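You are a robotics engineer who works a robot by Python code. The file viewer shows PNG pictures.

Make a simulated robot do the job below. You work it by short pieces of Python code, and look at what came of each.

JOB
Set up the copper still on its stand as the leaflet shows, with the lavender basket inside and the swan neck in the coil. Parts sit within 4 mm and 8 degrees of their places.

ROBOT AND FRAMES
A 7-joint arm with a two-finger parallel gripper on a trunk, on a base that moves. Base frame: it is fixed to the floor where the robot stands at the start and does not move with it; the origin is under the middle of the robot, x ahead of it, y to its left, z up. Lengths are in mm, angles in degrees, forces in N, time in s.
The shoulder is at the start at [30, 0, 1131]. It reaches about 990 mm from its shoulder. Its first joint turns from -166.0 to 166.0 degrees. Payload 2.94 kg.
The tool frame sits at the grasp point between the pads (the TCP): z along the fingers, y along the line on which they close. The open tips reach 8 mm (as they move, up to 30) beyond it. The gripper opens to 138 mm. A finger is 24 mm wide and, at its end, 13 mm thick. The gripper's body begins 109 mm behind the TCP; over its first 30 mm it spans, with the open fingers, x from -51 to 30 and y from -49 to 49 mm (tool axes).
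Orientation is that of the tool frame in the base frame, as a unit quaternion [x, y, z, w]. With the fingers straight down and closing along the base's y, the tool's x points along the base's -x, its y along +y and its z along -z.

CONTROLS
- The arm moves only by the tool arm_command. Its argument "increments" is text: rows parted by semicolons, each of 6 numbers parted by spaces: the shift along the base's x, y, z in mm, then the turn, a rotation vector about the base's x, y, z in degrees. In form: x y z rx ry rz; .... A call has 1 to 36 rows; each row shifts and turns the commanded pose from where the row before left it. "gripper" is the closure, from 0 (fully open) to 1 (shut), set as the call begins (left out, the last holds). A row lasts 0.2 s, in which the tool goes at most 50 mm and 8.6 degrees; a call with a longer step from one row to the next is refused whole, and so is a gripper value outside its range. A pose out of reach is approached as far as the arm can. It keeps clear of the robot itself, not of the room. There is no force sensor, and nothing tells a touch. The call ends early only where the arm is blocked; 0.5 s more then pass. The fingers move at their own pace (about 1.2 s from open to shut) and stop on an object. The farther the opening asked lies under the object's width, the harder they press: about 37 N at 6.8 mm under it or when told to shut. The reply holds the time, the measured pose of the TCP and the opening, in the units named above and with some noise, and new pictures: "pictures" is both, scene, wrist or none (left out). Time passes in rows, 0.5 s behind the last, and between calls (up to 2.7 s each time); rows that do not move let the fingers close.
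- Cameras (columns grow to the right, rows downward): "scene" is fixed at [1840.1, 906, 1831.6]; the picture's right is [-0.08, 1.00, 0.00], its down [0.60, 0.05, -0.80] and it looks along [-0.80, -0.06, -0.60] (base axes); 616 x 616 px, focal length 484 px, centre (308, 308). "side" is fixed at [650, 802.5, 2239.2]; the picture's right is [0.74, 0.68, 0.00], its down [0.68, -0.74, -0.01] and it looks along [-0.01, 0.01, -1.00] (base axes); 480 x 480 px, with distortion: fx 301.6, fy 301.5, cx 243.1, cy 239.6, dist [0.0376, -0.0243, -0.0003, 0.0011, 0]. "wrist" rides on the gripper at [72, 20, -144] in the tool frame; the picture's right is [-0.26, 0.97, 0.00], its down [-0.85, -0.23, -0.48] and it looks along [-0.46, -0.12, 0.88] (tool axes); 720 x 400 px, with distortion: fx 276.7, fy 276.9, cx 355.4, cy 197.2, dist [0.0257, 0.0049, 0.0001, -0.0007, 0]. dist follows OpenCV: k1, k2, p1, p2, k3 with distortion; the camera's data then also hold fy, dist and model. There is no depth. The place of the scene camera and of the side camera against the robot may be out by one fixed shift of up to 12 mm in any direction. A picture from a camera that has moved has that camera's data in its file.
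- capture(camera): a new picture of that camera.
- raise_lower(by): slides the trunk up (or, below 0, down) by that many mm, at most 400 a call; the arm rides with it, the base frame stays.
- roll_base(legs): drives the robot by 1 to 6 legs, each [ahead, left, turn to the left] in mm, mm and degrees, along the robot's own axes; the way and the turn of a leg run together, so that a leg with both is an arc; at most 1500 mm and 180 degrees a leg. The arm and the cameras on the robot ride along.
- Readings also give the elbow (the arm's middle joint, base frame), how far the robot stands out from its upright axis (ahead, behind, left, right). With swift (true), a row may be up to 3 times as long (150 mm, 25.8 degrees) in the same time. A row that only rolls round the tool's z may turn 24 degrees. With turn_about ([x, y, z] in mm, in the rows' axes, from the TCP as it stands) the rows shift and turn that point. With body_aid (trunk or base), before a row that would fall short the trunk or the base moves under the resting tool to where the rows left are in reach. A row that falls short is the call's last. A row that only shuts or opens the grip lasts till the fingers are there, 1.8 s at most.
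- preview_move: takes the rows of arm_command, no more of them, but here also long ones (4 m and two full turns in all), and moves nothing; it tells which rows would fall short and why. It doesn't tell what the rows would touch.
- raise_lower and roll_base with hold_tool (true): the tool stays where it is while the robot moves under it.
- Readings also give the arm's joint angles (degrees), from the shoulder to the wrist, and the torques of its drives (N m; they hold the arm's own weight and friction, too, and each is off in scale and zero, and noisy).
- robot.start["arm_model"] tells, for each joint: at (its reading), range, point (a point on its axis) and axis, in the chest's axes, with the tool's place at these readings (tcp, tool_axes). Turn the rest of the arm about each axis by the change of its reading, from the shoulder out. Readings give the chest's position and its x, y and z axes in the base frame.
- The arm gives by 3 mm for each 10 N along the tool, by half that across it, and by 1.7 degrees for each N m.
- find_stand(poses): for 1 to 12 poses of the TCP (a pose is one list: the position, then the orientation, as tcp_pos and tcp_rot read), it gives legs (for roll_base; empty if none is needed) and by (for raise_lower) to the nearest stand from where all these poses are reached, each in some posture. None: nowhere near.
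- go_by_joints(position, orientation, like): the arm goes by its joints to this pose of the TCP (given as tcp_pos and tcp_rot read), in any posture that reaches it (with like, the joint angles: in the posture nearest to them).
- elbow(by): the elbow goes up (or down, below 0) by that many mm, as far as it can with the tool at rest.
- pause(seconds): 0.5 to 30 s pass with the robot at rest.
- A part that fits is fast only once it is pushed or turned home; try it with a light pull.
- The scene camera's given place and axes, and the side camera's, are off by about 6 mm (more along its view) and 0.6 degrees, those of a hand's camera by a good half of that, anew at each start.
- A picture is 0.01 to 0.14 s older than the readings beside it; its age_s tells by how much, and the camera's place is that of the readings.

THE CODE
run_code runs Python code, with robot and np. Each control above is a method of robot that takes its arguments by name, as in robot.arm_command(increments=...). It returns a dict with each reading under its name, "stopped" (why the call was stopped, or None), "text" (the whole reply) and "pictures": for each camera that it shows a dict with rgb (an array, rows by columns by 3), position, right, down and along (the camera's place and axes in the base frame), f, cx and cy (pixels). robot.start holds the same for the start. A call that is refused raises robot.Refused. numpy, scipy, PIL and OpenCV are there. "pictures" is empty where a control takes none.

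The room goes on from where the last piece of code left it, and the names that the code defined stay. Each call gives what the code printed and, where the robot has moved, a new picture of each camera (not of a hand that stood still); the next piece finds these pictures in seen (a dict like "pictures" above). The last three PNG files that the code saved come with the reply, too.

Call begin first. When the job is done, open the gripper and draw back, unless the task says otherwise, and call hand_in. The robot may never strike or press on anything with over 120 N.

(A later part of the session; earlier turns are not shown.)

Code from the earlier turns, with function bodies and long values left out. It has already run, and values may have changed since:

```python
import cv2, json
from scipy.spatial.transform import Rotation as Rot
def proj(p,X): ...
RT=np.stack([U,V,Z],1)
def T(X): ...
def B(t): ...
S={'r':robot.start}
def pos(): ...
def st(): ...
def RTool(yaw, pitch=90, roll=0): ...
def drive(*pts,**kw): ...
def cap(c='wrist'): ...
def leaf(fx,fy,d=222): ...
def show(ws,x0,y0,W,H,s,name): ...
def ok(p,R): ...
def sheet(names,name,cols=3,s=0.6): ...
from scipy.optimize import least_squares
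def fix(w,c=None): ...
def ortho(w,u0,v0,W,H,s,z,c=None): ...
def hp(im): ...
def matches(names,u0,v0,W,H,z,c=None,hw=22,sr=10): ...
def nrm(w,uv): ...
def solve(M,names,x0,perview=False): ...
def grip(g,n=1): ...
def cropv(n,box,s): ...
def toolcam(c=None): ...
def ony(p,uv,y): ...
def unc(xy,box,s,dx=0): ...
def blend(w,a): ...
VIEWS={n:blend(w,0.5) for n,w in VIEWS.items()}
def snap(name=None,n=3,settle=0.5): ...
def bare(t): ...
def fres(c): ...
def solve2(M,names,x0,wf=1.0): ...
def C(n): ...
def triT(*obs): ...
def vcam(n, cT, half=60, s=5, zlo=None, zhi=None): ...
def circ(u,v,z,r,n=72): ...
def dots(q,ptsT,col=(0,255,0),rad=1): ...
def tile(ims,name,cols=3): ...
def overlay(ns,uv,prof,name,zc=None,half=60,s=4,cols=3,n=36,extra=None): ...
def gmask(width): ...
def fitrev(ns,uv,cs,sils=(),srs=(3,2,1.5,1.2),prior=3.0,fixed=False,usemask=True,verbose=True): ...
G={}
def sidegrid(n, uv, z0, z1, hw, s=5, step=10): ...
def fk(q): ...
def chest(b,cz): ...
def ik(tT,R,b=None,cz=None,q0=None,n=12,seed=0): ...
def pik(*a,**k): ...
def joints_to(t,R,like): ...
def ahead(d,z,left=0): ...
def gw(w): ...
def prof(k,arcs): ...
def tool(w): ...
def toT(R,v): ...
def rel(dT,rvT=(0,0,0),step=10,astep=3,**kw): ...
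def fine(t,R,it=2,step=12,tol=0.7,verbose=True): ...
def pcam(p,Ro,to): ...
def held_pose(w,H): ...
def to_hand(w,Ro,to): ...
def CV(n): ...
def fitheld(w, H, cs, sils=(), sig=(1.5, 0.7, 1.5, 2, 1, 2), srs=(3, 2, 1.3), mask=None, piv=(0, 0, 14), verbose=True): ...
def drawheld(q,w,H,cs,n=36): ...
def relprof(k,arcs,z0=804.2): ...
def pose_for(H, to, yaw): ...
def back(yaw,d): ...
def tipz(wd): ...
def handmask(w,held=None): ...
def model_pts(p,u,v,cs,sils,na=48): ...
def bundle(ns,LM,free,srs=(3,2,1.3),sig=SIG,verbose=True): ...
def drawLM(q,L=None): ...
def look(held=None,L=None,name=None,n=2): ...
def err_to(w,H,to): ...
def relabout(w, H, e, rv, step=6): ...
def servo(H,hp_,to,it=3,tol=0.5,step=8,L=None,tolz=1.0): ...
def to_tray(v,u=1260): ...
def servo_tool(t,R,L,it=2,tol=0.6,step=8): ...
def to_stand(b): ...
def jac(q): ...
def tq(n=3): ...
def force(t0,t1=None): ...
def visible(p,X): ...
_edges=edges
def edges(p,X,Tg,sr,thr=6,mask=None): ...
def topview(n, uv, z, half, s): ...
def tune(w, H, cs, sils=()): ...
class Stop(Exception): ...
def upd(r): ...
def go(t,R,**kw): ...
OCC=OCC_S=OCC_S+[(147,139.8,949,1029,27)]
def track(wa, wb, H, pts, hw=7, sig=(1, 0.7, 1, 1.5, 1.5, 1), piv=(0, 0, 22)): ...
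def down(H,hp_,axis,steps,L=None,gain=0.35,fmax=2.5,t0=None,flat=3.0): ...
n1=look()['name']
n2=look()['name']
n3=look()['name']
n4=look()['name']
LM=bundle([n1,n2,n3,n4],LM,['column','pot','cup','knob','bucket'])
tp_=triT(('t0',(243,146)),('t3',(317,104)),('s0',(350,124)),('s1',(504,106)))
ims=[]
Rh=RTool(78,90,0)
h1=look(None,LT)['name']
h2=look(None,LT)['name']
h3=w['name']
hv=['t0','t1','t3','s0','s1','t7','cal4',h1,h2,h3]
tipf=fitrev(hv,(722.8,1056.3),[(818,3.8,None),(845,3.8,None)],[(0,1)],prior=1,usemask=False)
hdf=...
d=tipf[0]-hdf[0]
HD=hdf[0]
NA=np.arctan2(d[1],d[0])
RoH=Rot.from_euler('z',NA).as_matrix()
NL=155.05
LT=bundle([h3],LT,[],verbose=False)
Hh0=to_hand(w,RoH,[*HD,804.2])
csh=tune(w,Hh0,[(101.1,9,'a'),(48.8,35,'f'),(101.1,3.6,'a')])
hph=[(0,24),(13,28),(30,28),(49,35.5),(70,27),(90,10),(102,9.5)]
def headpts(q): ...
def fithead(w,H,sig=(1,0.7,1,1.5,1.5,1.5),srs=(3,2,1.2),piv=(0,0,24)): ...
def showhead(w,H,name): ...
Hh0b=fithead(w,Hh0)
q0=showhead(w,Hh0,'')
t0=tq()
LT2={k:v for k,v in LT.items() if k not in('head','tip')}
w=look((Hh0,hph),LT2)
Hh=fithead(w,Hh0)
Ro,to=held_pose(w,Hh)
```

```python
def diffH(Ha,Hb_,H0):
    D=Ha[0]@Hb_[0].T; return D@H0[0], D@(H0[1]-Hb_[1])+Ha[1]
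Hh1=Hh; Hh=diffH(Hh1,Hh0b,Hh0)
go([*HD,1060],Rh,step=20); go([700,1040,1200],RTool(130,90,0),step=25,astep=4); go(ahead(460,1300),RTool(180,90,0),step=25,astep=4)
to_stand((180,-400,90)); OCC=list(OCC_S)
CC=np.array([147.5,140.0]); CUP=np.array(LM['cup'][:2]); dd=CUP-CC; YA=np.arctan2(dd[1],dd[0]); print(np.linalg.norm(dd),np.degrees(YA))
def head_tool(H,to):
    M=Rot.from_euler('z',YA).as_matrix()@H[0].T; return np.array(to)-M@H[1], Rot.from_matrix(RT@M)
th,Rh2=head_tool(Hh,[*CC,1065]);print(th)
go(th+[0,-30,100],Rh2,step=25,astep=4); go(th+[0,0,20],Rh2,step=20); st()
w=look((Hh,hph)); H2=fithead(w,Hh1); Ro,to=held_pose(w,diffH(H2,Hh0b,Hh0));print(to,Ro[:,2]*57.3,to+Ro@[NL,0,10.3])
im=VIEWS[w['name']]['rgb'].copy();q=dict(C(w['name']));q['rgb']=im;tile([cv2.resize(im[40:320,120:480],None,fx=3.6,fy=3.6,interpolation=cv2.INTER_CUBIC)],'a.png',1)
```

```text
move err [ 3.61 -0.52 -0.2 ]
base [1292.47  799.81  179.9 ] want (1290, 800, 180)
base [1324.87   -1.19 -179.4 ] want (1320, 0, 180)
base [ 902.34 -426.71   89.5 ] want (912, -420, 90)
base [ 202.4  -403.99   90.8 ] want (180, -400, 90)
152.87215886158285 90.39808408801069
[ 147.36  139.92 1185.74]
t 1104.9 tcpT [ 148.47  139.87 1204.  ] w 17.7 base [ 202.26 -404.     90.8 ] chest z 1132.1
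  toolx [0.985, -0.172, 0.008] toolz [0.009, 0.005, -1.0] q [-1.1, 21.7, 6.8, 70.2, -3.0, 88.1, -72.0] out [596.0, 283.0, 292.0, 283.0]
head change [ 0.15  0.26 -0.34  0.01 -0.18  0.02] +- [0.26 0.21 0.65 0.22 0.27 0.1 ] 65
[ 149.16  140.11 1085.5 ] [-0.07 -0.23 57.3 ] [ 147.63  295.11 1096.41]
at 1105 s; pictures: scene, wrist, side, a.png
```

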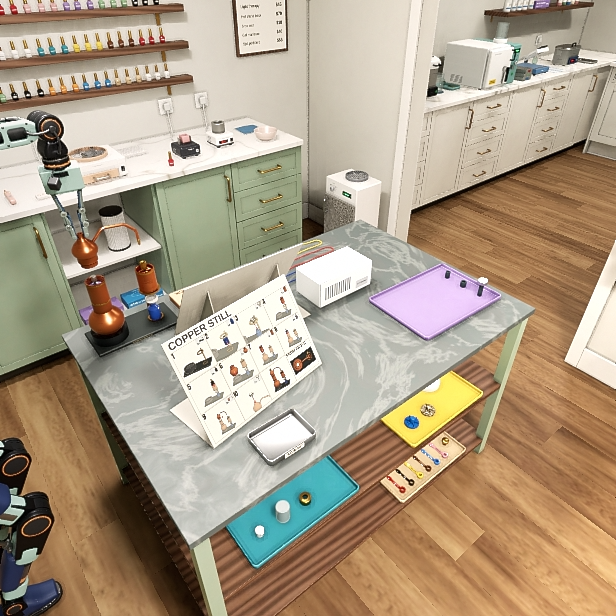

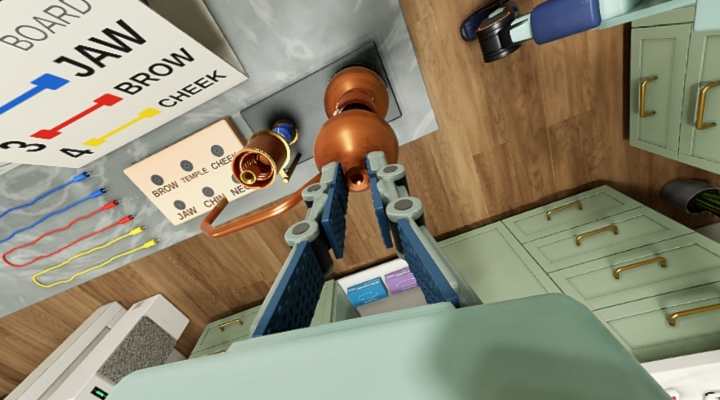

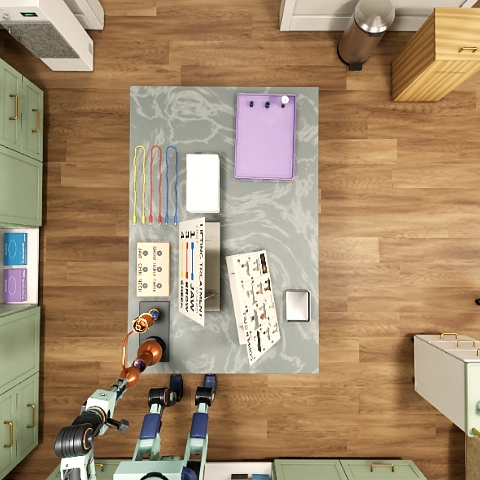

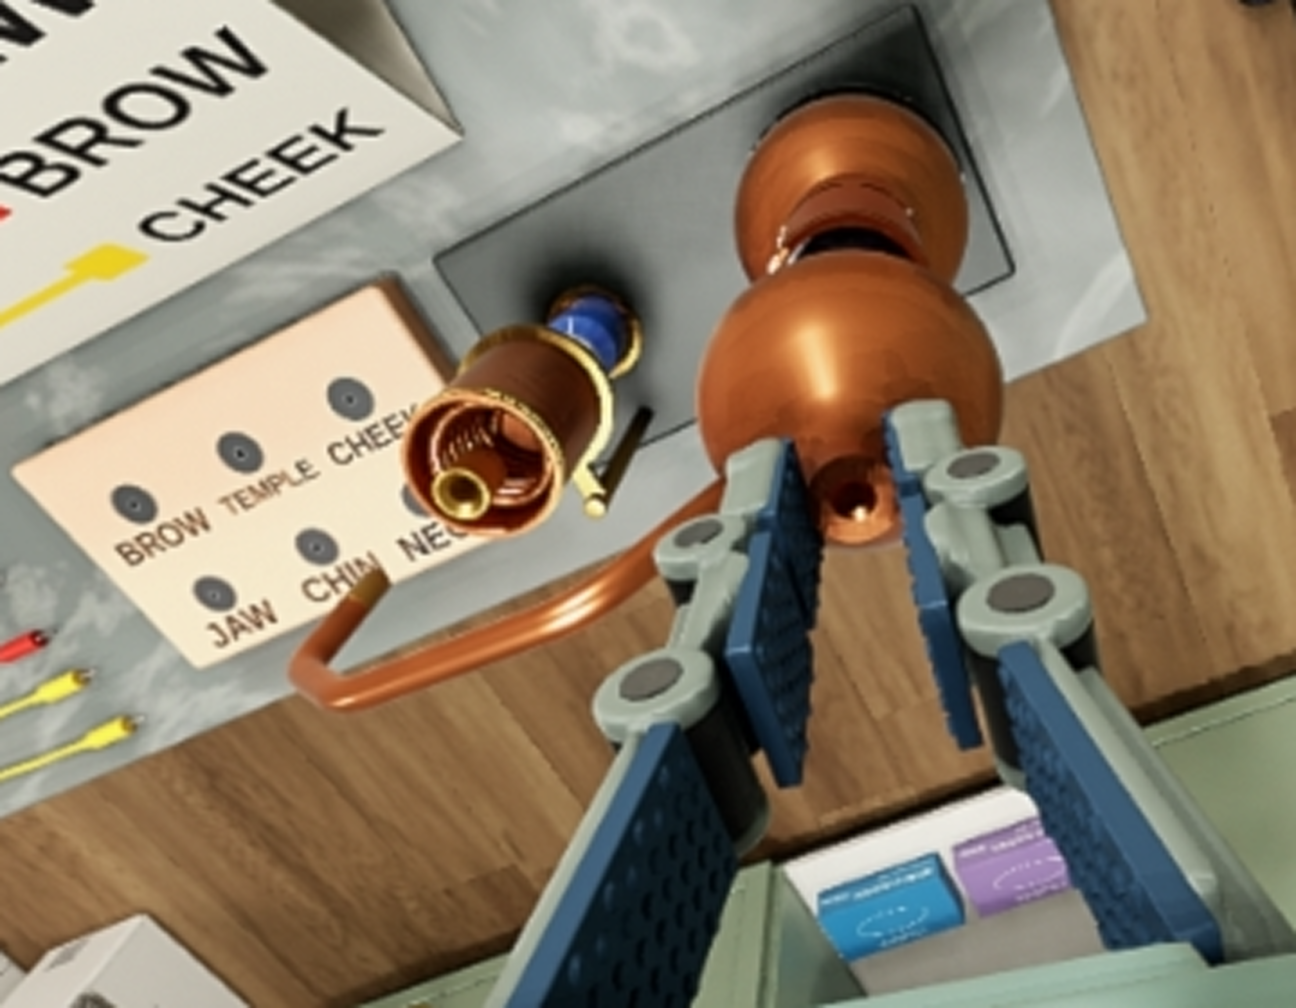

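```python
Hh=diffH(H2,Hh0b,Hh0); Hh1=H2
def head_err(w,H,to):
    Ro,t=held_pose(w,H); rv=np.degrees(Rot.from_matrix(Rot.from_euler('z',YA).as_matrix()@Ro.T).as_rotvec()); tip=t+Ro@[NL,0,10.3]
    return np.array(to)-t,rv,t,tip
def head_step(z,g=1.0,rot_=True,axis=None):
    axis=CC if axis is None else axis
    w=look((Hh,hph)); e,rv,t,tip=head_err(w,Hh,[*axis,z if z else 0]); F=force(S['t0'])
    print('  head',t,'tip',tip,'err',e[:2],'rv',rv,'F',F.round(1))
    if z is None or F[2]>2.5 or np.linalg.norm(F[:2])>3: return w,False
    e[:2]*=g
    relabout(w,Hh,e,rv*0.7 if (rot_ and np.linalg.norm(rv)>0.2) else np.zeros(3),step=4 if abs(e[2])>6 else 2.5); return w,True
S['t0']=tq()
head_step(1060,0.8);head_step(1048,0.6);head_step(1040,0.5);head_step(1034,0.4,False); w,_=head_step(None)
H3=fithead(w,Hh1)
q=vcam(w['name'],[*CUP,1045],35,10);q2=vcam(w['name'],[*CC,1045],50,7);drawLM(q2);drawheld(q2,w,Hh,csh[:2])
Ro,to=held_pose(w,Hh);dots(q,circ(*CUP,1034.9,9.4,36));dots(q,circ(*CUP,1031,5,24),(0,255,255));dots(q,headpts(pcam(fix(w),Ro,to))[0]@Ro.T+to,(255,255,0))
tile([q['rgb'],q2['rgb']],'a.png',2)
```

```text
head [ 149.11  140.11 1085.45] tip [ 147.56  295.11 1096.36] err [-1.61 -0.11] rv [-0.23  0.08 -0.17] F [ 0.  -0.   0.3]
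  head [ 146.54  140.23 1060.2 ] tip [ 144.97  295.23 1071.09] err [ 0.96 -0.23] rv [-0.22  0.09 -0.18] F [-0.  -0.1  0.2]
  head [ 147.39  140.12 1047.52] tip [ 145.83  295.19 1057.29] err [ 0.11 -0.12] rv [ 0.2  -0.24 -0.19] F [ 0.   0.3 -0.2]
  head [ 148.1   139.33 1041.02] tip [ 147.81  294.35 1051.72] err [-0.6   0.67] rv [-0.15  0.12  0.3 ] F [ 0.  0. -0.]
  head [ 147.76  139.83 1033.05] tip [ 147.47  294.85 1043.66] err [-0.26  0.17] rv [-0.11  0.11  0.3 ] F [-0.   0.  -0.3]
head change [ 0.02 -0.05 -0.16 -0.12  0.18 -0.05] +- [0.27 0.24 0.65 0.23 0.28 0.11] 62
at 1113 s; pictures: scene, wrist, side, a.png
```

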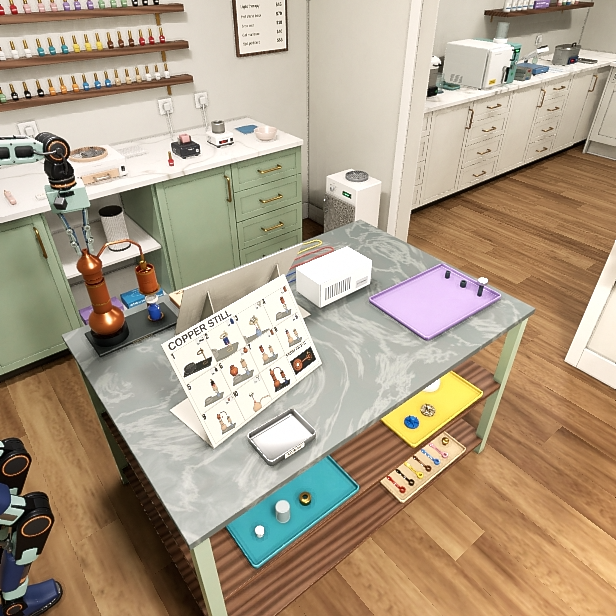

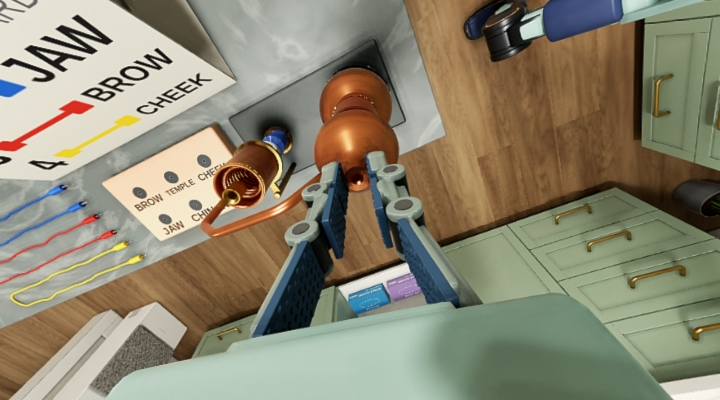

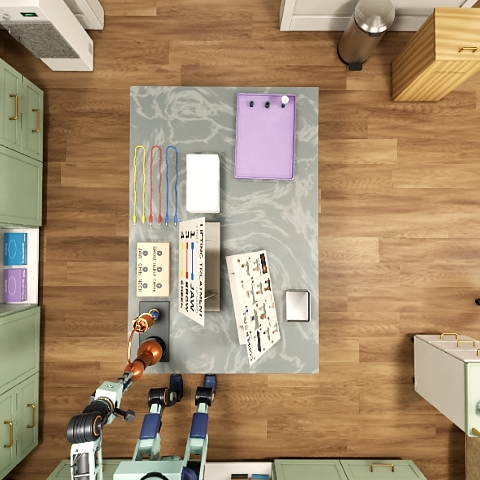

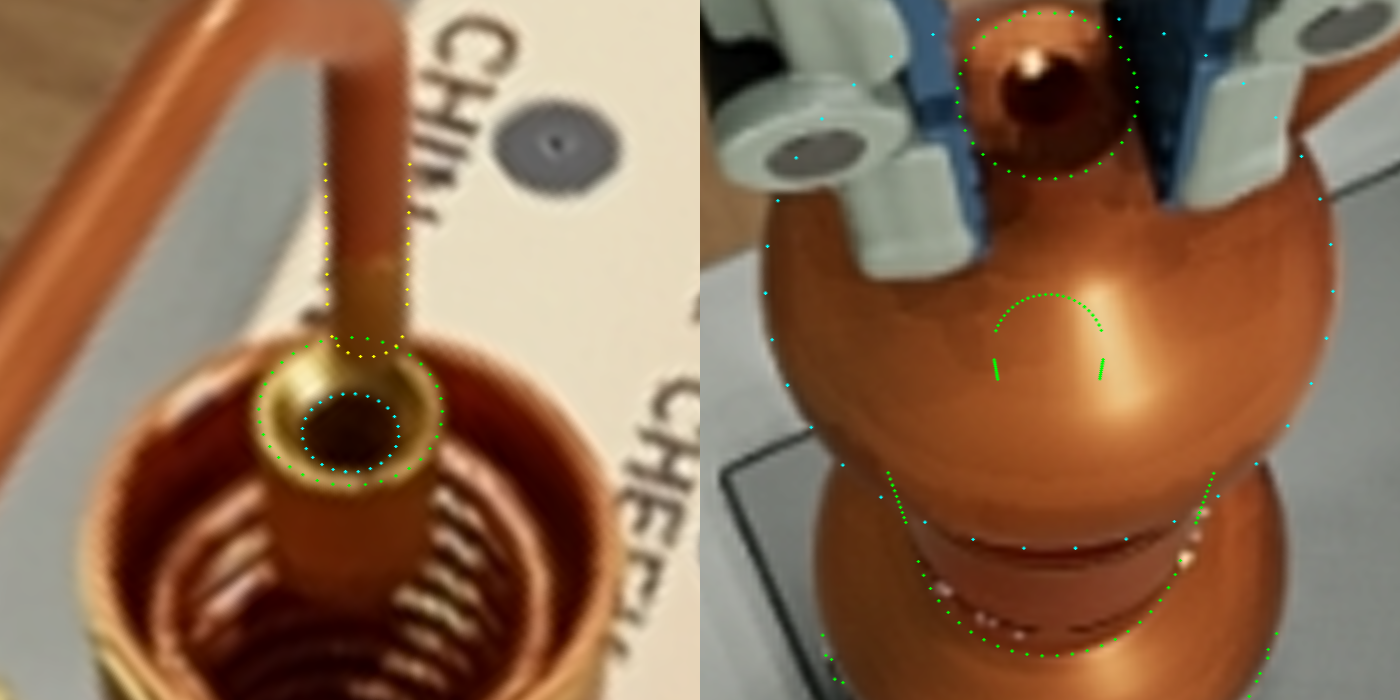

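```python
LM.pop('knob')
rel([0,0,0],[0,0,0.3])
for z in [1031,1029.5,1028,1026.5,1025,1023.5,1022,1020.5,1019,1017.5,1016.2,1015,1014,1013]:
    w,okk=head_step(z,0.35,False,axis=CC+[0,-0.15])
    if not okk: break
w,_=head_step(None)
H3=fithead(w,Hh1)
q=vcam(w['name'],[*CUP,1040],35,10);q2=vcam(w['name'],[*CC,1040],50,7);drawLM(q2);drawheld(q2,w,Hh,csh[:2])
Ro,to=held_pose(w,Hh);dots(q,circ(*CUP,1034.9,9.4,36))
tile([q['rgb'],q2['rgb']],'a.png',2)
```

```text
head [ 148.58  139.25 1033.37] tip [ 147.    294.28 1043.89] err [-1.08  0.6 ] rv [-0.08  0.05 -0.18] F [0.  0.  0.1]
  head [ 147.74  140.3  1030.48] tip [ 146.14  295.33 1040.99] err [-0.24 -0.45] rv [-0.08  0.08 -0.19] F [-0.   0.2 -0.1]
  head [ 147.74  140.27 1030.57] tip [ 146.14  295.3  1041.07] err [-0.24 -0.42] rv [-0.08  0.08 -0.19] F [ 0.   0.1 -0. ]
  head [ 147.09  139.89 1027.74] tip [ 145.5   294.92 1038.19] err [ 0.41 -0.04] rv [-0.05  0.08 -0.18] F [0.1 0.2 0.1]
  head [ 147.24  138.56 1025.91] tip [ 145.63  293.57 1036.71] err [0.26 1.29] rv [-0.18  0.1  -0.19] F [ 0.3  0.7 -0.1]
  head [ 146.76  139.35 1025.74] tip [ 145.13  294.38 1036.23] err [0.74 0.5 ] rv [-0.07  0.18 -0.19] F [0.8 0.1 0.2]
  head [ 146.6   139.34 1023.76] tip [ 144.98  294.37 1034.26] err [0.9  0.51] rv [-0.08  0.12 -0.19] F [ 0.3 -0.2 -0.2]
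  head [ 147.23  140.1  1021.67] tip [ 145.68  295.14 1032.01] err [ 0.27 -0.25] rv [-0.02  0.12 -0.17] F [ 0.3 -0.9  0.4]
  head [ 147.19  140.   1020.97] tip [ 145.62  295.02 1031.49] err [ 0.31 -0.15] rv [-0.08  0.1  -0.18] F [ 0.1 -0.8  0.2]
  head [ 147.84  139.44 1019.16] tip [ 146.11  294.49 1029.41] err [-0.34  0.41] rv [ 0.02  0.08 -0.23] F [-0.2 -0.2  0.2]
  head [ 147.12  140.05 1017.25] tip [ 145.54  295.09 1027.47] err [ 0.38 -0.2 ] rv [ 0.03  0.12 -0.18] F [ 0.2 -0.6  0.1]
  head [ 147.15  139.82 1015.69] tip [ 145.58  294.86 1026.11] err [0.35 0.03] rv [-0.05  0.09 -0.18] F [ 0.2 -0.5 -0. ]
  head [ 147.15  139.83 1015.4 ] tip [ 145.59  294.86 1025.84] err [0.35 0.02] rv [-0.05  0.08 -0.18] F [ 0.2 -0.4  0.7]
  head [ 147.37  139.64 1015.67] tip [ 145.9   294.67 1026.2 ] err [0.13 0.21] rv [-0.08 -0.02 -0.15] F [0.8 0.3 3.6]
  head [ 147.36  139.64 1015.67] tip [ 145.91  294.67 1026.2 ] err [0.14 0.36] rv [-0.08 -0.02 -0.14] F [0.9 0.3 3.6]
head change [ 0.12  0.05 -0.39  0.1  -0.09 -0.05] +- [0.27 0.22 0.66 0.23 0.29 0.11] 64
at 1128 s; pictures: scene, wrist, side, a.png
```

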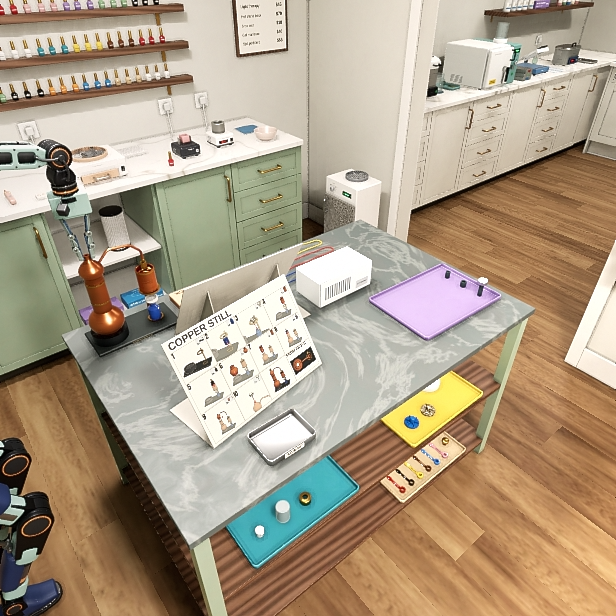

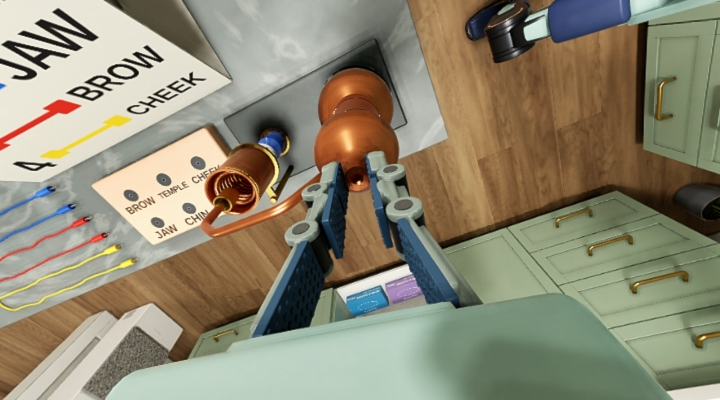

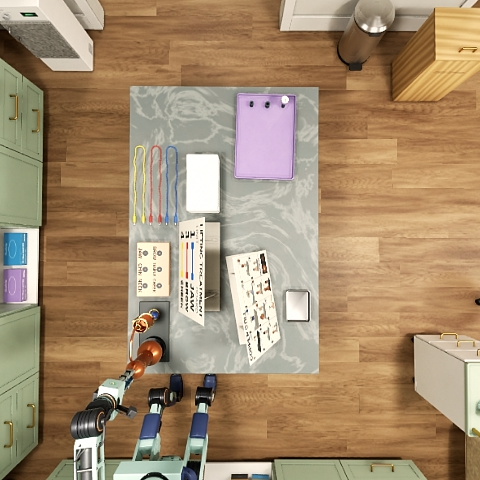

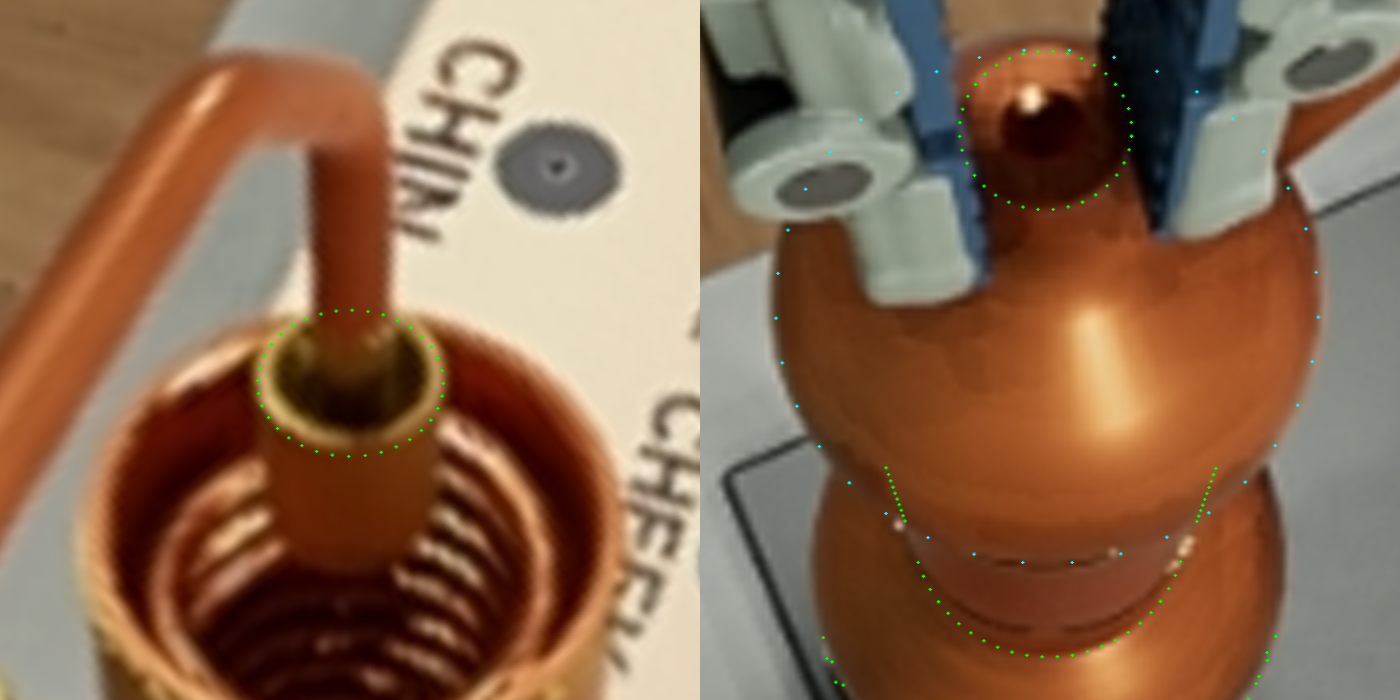

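```python
rel([0,0,0.7]); grip(gw(24)); grip(gw(40))
OCC=OCC_S=OCC_S+[(147.3,139.7,1029,1085,33)]
cup=LM.pop('cup')
rel([0,0,25],step=6); grip(gw(80)); n1=look()['name']
go([120,150,1185],RTool(170,90,0)); n2=look()['name']
go([150,135,1185],RTool(90,90,0)); n3=look()['name']
go([225,110,1185],RTool(140,70,0)); n4=look()['name']
go([270,110,1110],RTool(150,55,0)); n5=look()['name']; st()
LM['head']=[147.3,139.7,[(1116.7,8.9,'a'),(1116.7,4.4,'a')],[]]
LM['cup']=[146.2,294,[(1034.9,9.4,None),(1015,9.4,None)],[(0,1)]]
LM=bundle([n1,n2,n3,n4,n5],LM,['head','column','pot','cup','bucket'])
ims=[]
for n in (n1,n2,n3,n4):
    q=vcam(n,[*LM['head'][:2],1112],22,8);drawLM(q,{'h':LM['head']});ims.append(q['rgb'])
tile(ims,'a.png',4)
q=vcam(n5,[147,200,1020],(140,130),4.5);tile([q['rgb']],'b.png',1)
```

```text
move err [ 2.07 -0.04  2.7 ]
t 1144.0 tcpT [ 268.38  111.15 1107.2 ] w 80.8 base [ 202.26 -404.     90.8 ] chest z 1132.1
  toolx [0.711, -0.411, -0.57] toolz [-0.493, 0.288, -0.821] q [22.8, 15.5, -4.8, 103.4, 40.4, 65.1, -105.6] out [571.0, 283.0, 292.0, 283.0]
v230 [-0.26  0.46 -0.42 -0.03  0.03 -0.07] 523 med px 0.12
v231 [ 0.28 -0.07 -0.56  0.01 -0.03 -0.03] 543 med px 0.14
v232 [-0.26  0.07  0.3  -0.01  0.02  0.  ] 493 med px 0.12
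v233 [-0.2  -0.42 -0.3   0.04 -0.05 -0.02] 353 med px 0.12
v234 [ 0.19  0.18 -0.1  -0.04 -0.01 -0.04] 578 med px 0.16
head [147.16 140.01] [[1115.8, 9.0], [1116.0, 4.3]]
column [148.06 139.1 ] [[1028.8, 24.3], [1015.0, 27.7], [962.0, 27.4]]
pot [147.68 139.34] [[924.3, 27.6], [876.1, 53.5]]
cup [146.93 294.75] [[1034.9, 10.1], [1015.0, 10.6]]
bucket [146.93 293.27] [[1011.6, 26.6], [1000.0, 28.5], [945.0, 29.1]]
at 1144 s; pictures: scene, wrist, side, a.png, b.png
```

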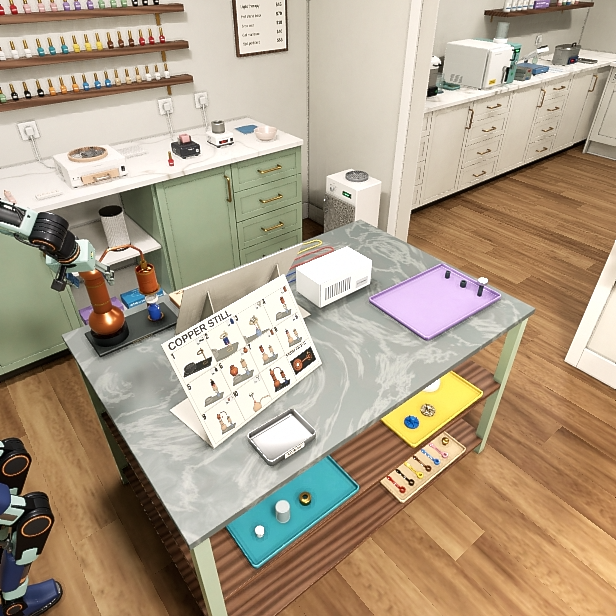

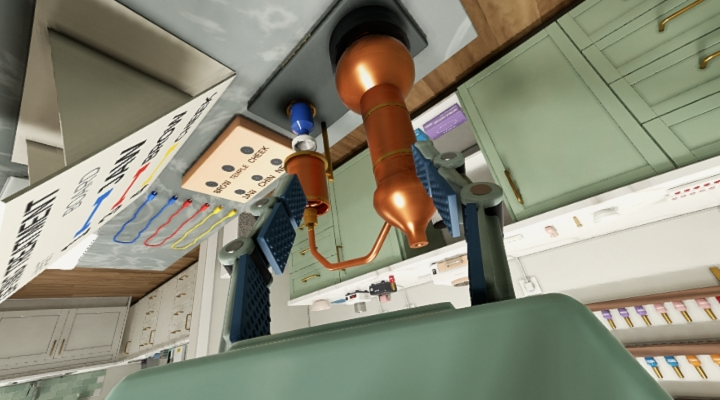

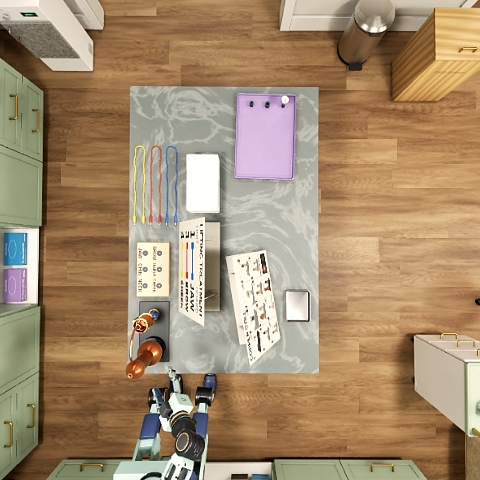

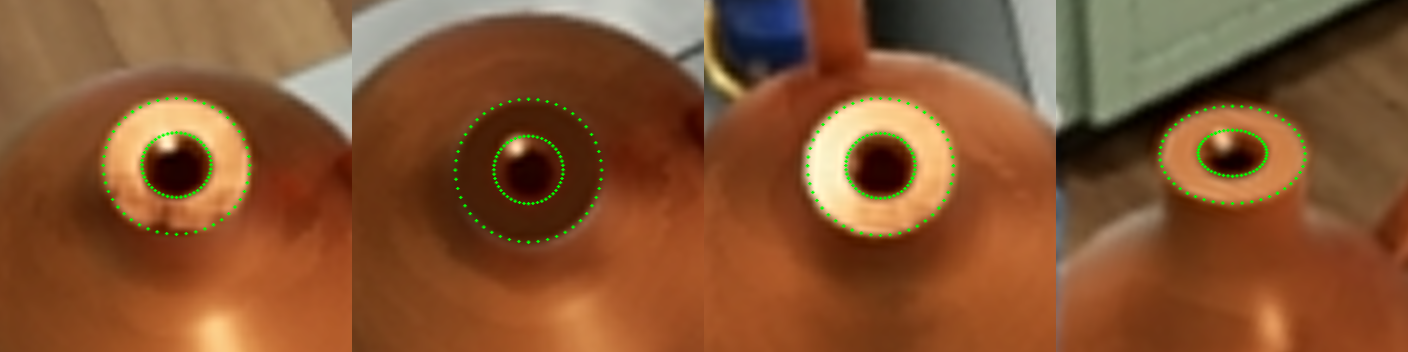

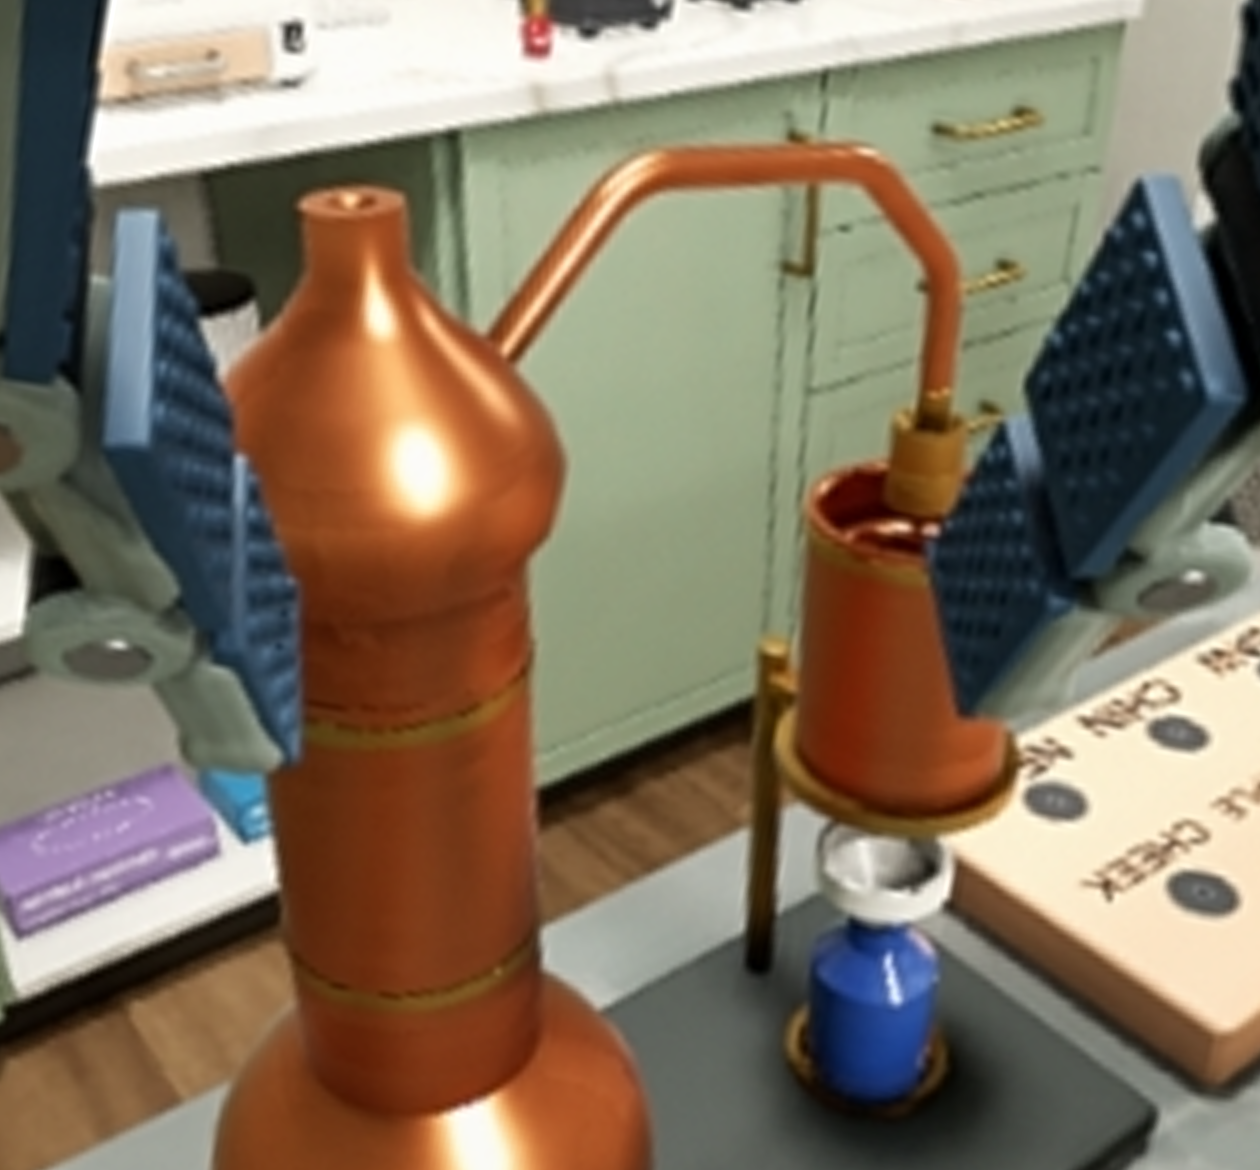

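```python
go([290,90,1210],RTool(140,70,0)); go(ahead(450,1300,-60),RTool(90,90,0)); st(); grip(gw(54))
drive((330,-420,90)); to_tray(1230,1290); OCC=[]
TH_=G['thermo'][0]; Rt_=RTool(152,70,0)
LT={k:v for k,v in LT.items() if k not in('head','tip')}
tt=np.r_[TH_,863.5]-toT(Rt_,[0,0,21]);print(tt)
go(tt+[0,0,200],Rt_); go(tt+[0,0,90],Rt_,step=25); st()
w=servo_tool(tt+[0,0,45],Rt_,LT,1); n1=w['name']
w=servo_tool(tt,Rt_,LT,3,tol=0.5); n2=w['name']; w0=w
r=fitrev([n1,n2],TH_,[(869.5,17,'b'),(857.4,17.9,'f'),(803.7,7.9,'f'),(835,7.7,None)],[(2,3)],prior=1,usemask=False)
overlay([n1,n2],*r,'a.png',zc=845,half=45,s=7.5,cols=2)
```

```text
move err [-2.68 -2.85 -3.  ]
t 1148.7 tcpT [ 259.87   47.06 1303.  ] w 80.8 base [ 202.26 -404.     90.8 ] chest z 1132.1
  toolx [-0.003, -1.0, -0.005] toolz [-0.002, 0.006, -1.0] q [4.9, 7.8, -4.3, 73.1, 0.9, 99.0, -8.3] out [500.0, 283.0, 292.0, 283.0]
base [ 330.77 -418.88   89.9 ] want (330, -420, 90)
base [ 929.89 -421.83   90.6 ] want (912, -420, 90)
base [1298.2     4.16 -176.2 ] want (1320, 0, 180)
base [1291.06  801.38  179.5 ] want (1290, 800, 180)
base [1285.54 1228.72  179.6 ] want (1290, 1230, 180)
[ 754.91 1274.17  883.23]
t 1178.6 tcpT [ 756.19 1274.19  972.4 ] w 54.3 base [1285.56 1228.44  179.6 ] chest z 1133.0
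  toolx [0.829, -0.441, -0.344] toolz [-0.304, 0.16, -0.939] q [-4.9, 19.9, -6.1, 116.9, -15.9, 26.3, 40.6] out [569.0, 283.0, 292.0, 283.0]
  tool at [ 756.87 1273.44  972.78] err [ -1.97   0.74 -44.55] [ 0.04 -0.01 -0.04] pv [-0.07 -0.17  0.15] tq [0.49, -12.18, -0.73, -5.84, -0.22, -0.64, -0.02]
  tool at [ 755.81 1274.71  929.73] err [-0.9  -0.54 -1.49] [ 0.01 -0.1  -0.05] pv [ 0.29  0.74 -0.22] tq [0.39, -12.76, -0.85, -5.22, -0.21, -0.59, -0.02]
  tool at [ 755.78 1274.7   929.86] err [ -0.88  -0.53 -46.62] [ 0.01 -0.1  -0.05] pv [ 0.28  0.77 -0.31] tq [0.31, -12.46, -1.18, -5.21, -0.2, -0.63, -0.04]
  tool at [ 755.24 1274.84  884.16] err [-0.34 -0.67 -0.92] [-0.03 -0.07  0.01] pv [-0.98  0.46 -0.75] tq [0.39, -12.99, -1.57, -4.63, -0.15, -0.62, -0.01]
  tool at [ 754.59 1273.51  882.81] err [0.31 0.67 0.42] [-0.07 -0.09 -0.  ] pv [-0.31  0.82 -0.35] tq [0.33, -13.24, -1.59, -4.49, -0.15, -0.6, -0.03]
  tool at [ 754.39 1274.97  882.84] err [ 0.52 -0.79  0.39] [-0.01 -0.07 -0.03] pv [ 0.16 -0.05 -0.42] tq [0.27, -13.09, -1.75, -4.58, -0.16, -0.61, -0.01]
uv [ 748.55 1277.55] z,r [[869.8, 16.5], [857.5, 17.9], [803.5, 7.8], [835.0, 7.9]] med px 0.07
at 1186 s; pictures: scene, wrist, side, a.png
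```

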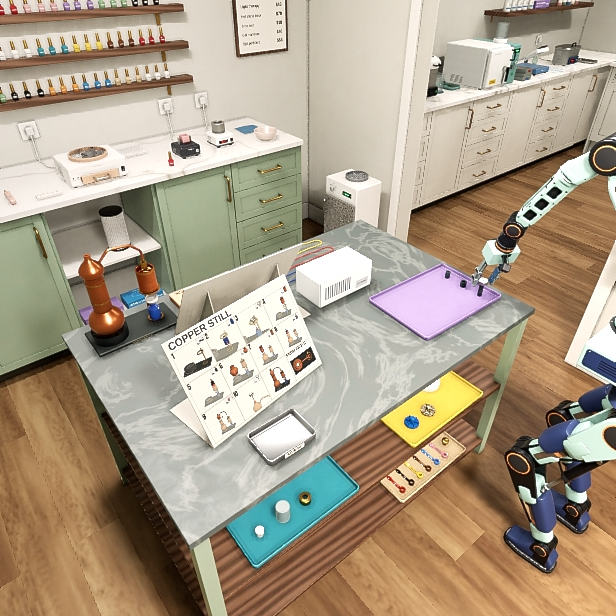

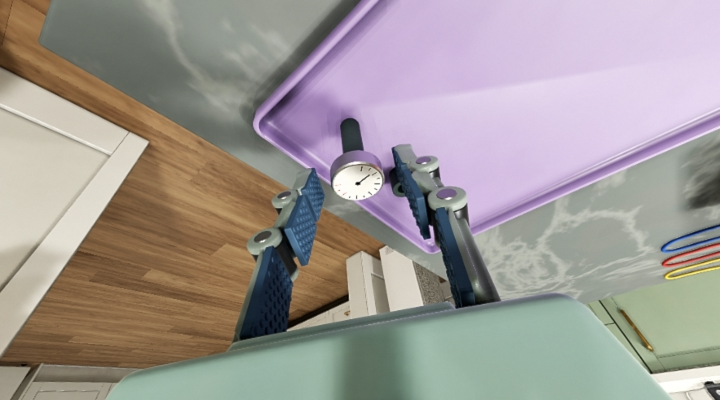

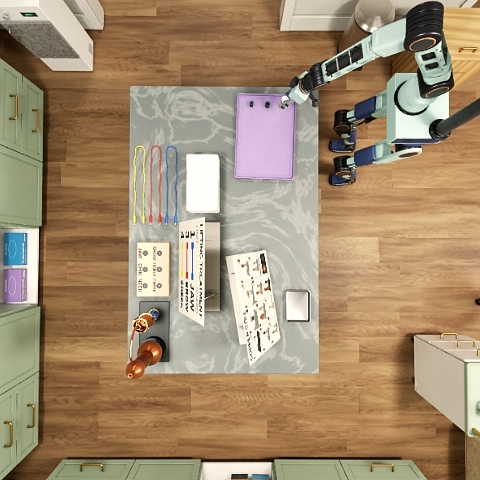

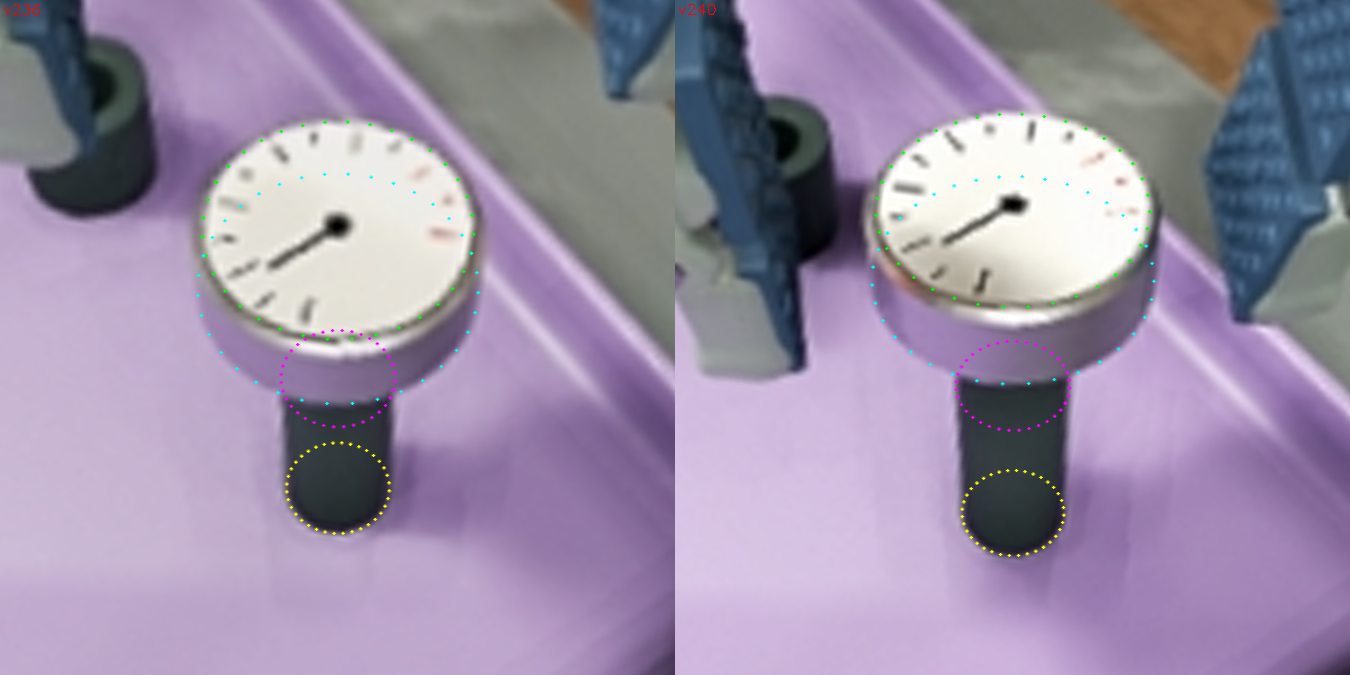

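```python
Ht0=to_hand(w,np.eye(3),[*TH_,804.2]);print(Ht0[1])
cst=tune(w,Ht0,[(65.6,16.5,'a'),(53.3,17.9,'f')]); hpt=[(0,3),(52,3),(53,18.5),(66,18.5)]
t0=tq()
grip(gw(41));grip(gw(28));print(S['r']['width'],force(t0))
LT['thermo']=[*TH_,[(803.6,7.85,'f'),(835,7.85,None)],[(0,1)]]
for dz in (4,8,12,15,15,14):
    rel([0,0,dz],step=4); F=force(t0); print(F)
    if np.linalg.norm(F)>6: raise Stop('force')
w=look((Ht0,hpt),LT); w1=w
Ht=fitheld(w,Ht0,cst,srs=(2,1.2),piv=(0,0,21)); Ro,to=held_pose(w,Ht);print(to,Ro[:,2]*57.3)
q=vcam(w['name'],to+[0,0,25],50,8);raw=q['rgb'].copy();drawheld(q,w,Ht,cst+[(0,2.2),(10,2.2),(20,2.2)],n=24);tile([raw,q['rgb']],'a.png',2)
```

```text
[21.01  0.43 76.05]
tuned [(65.6, 16.43, 'a'), (53.3, 17.83, 'f')]
35.6 [ 0.23 -0.36  0.4 ]
[ 0.21 -0.07  0.52]
[0.38 0.25 0.61]
[ 1.28 -0.15  1.07]
[ 1.89 -0.02  1.68]
[ 2.2  -0.21  2.16]
[ 1.37  0.2  -0.13]
held change [-0.14 -0.35 -0.24  0.32 -0.12 -0.16] +- [0.29 0.13 0.64 0.95 0.6  1.89] med px 0.10 72
[ 748.41 1276.62  873.61] [-0.03 -0.34 57.3 ]
at 1195 s; pictures: scene, wrist, side, a.png
```

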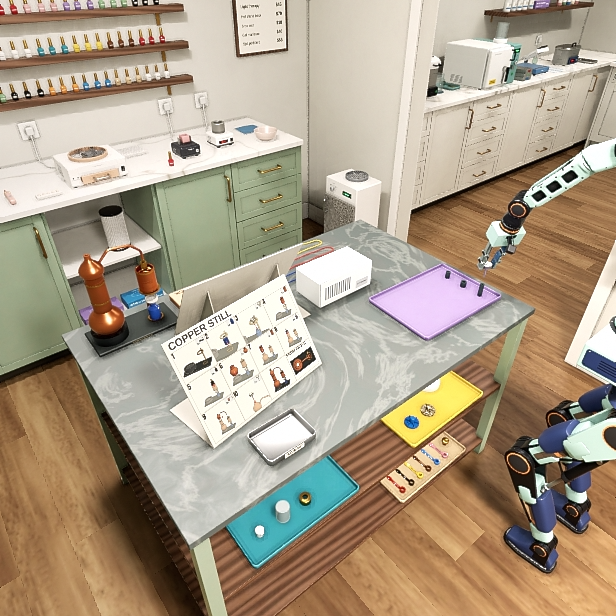

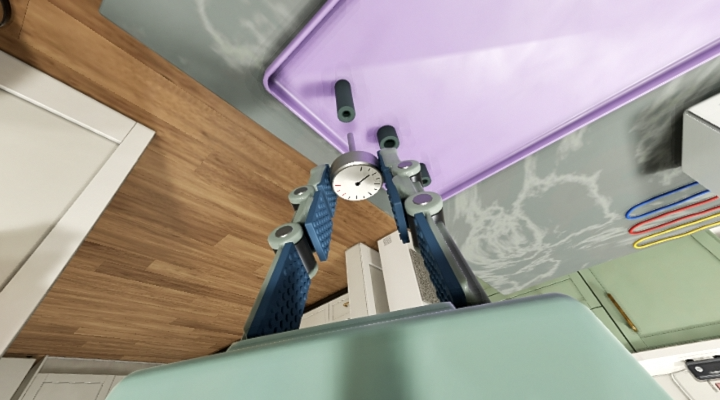

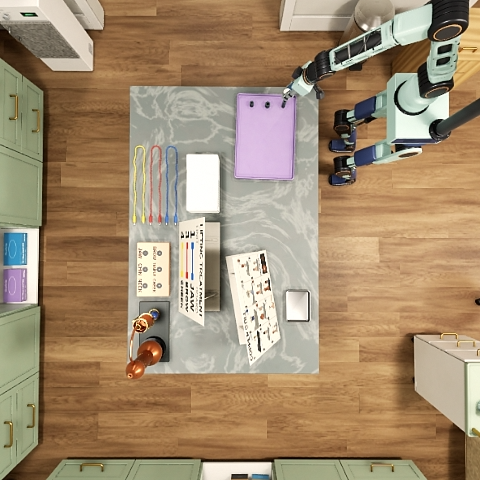

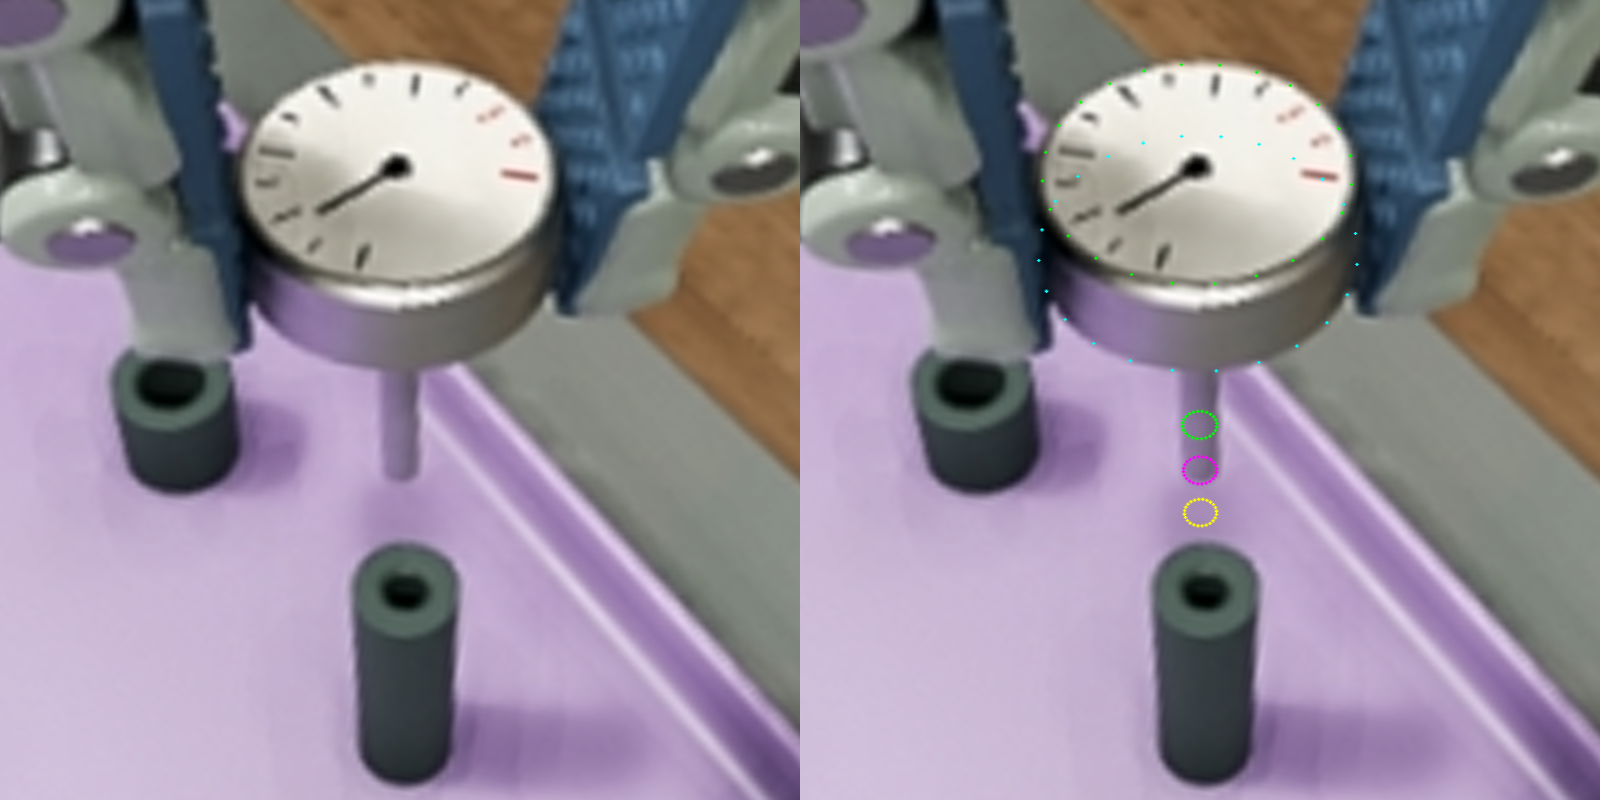

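```python
go(T(pos())+[0,0,120],Rt_); go(ahead(540,1290),RTool(180,70,0)); st()
to_stand((230,-410,90)); OCC=list(OCC_S)
HT=np.array(LM['head'][:2])
M_=Ht[0].T; tt2=np.array([*HT,1130])-M_@Ht[1]; Rt2=Rot.from_matrix(RT@M_); print(tt2)
go(tt2+[20,-25,70],Rt2,step=25); go(tt2,Rt2,step=20); st()
cst=cst[:2]+[(12,2.4,None),(26,2.4,None)]
w=servo(Ht,hpt,[*HT,1122],1)
H2=fitheld(w,Ht,cst,[(2,3)],srs=(2,1.2),piv=(0,0,21))
w=servo(Ht,hpt,[*HT,1111],1,step=4)
q=vcam(w['name'],[*HT,1130],35,10);raw=q['rgb'].copy();drawheld(q,w,Ht,cst[:2]+[(10,2.4)],n=24);drawLM(q,{'h':LM['head']});tile([raw,q['rgb']],'a.png',2)
```

```text
t 1198.6 tcpT [ 744.82 1231.3  1287.5 ] w 35.3 base [1285.56 1228.44  179.6 ] chest z 1133.0
  toolx [0.939, -0.001, -0.343] toolz [-0.343, 0.01, -0.939] q [-1.1, 6.0, -1.6, 80.4, -0.2, 73.5, -0.3] out [564.0, 283.0, 292.0, 283.0]
base [1293.52  794.61 -179.2 ] want (1290, 800, 180)
base [1309.44  -21.52  179.  ] want (1320, 0, 180)
base [ 919.26 -423.16   91.4 ] want (912, -420, 90)
base [ 237.21 -418.37   90.4 ] want (230, -410, 90)
[ 152.88  137.22 1208.39]
t 1227.9 tcpT [ 152.42  138.11 1208.8 ] w 35.3 base [ 237.06 -418.37   90.4 ] chest z 1132.0
  toolx [0.828, -0.444, -0.343] toolz [-0.302, 0.163, -0.939] q [3.6, 15.4, 4.4, 81.2, 17.0, 74.2, -64.1] out [591.0, 283.0, 292.0, 283.0]
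  part at [ 146.85  140.82 1130.46] err [ 0.31 -0.82 -8.46] tilt [-0.31 -0.02] pv [ 0.2  -0.22  0.05] w 35.3
  part at [ 147.8   139.19 1123.55] err [-0.64  0.81 -1.55] tilt [0.07 0.33] pv [ 0.16 -0.42 -0.05] w 35.3
held change [ 0.6   0.13 -1.26  0.29 -1.35 -0.14] +- [0.32 0.13 0.7  0.71 0.55 1.89] med px 0.26 92
  part at [ 147.78  139.2  1123.59] err [ -0.63   0.8  -12.59] tilt [0.06 0.34] pv [ 0.2  -0.47 -0.03] w 35.3
  part at [ 148.05  140.49 1110.15] err [-0.9  -0.48  0.85] tilt [-0.23 -0.07] pv [-0.68  0.19 -0.48] w 35.3
at 1232 s; pictures: scene, wrist, side, a.png
```

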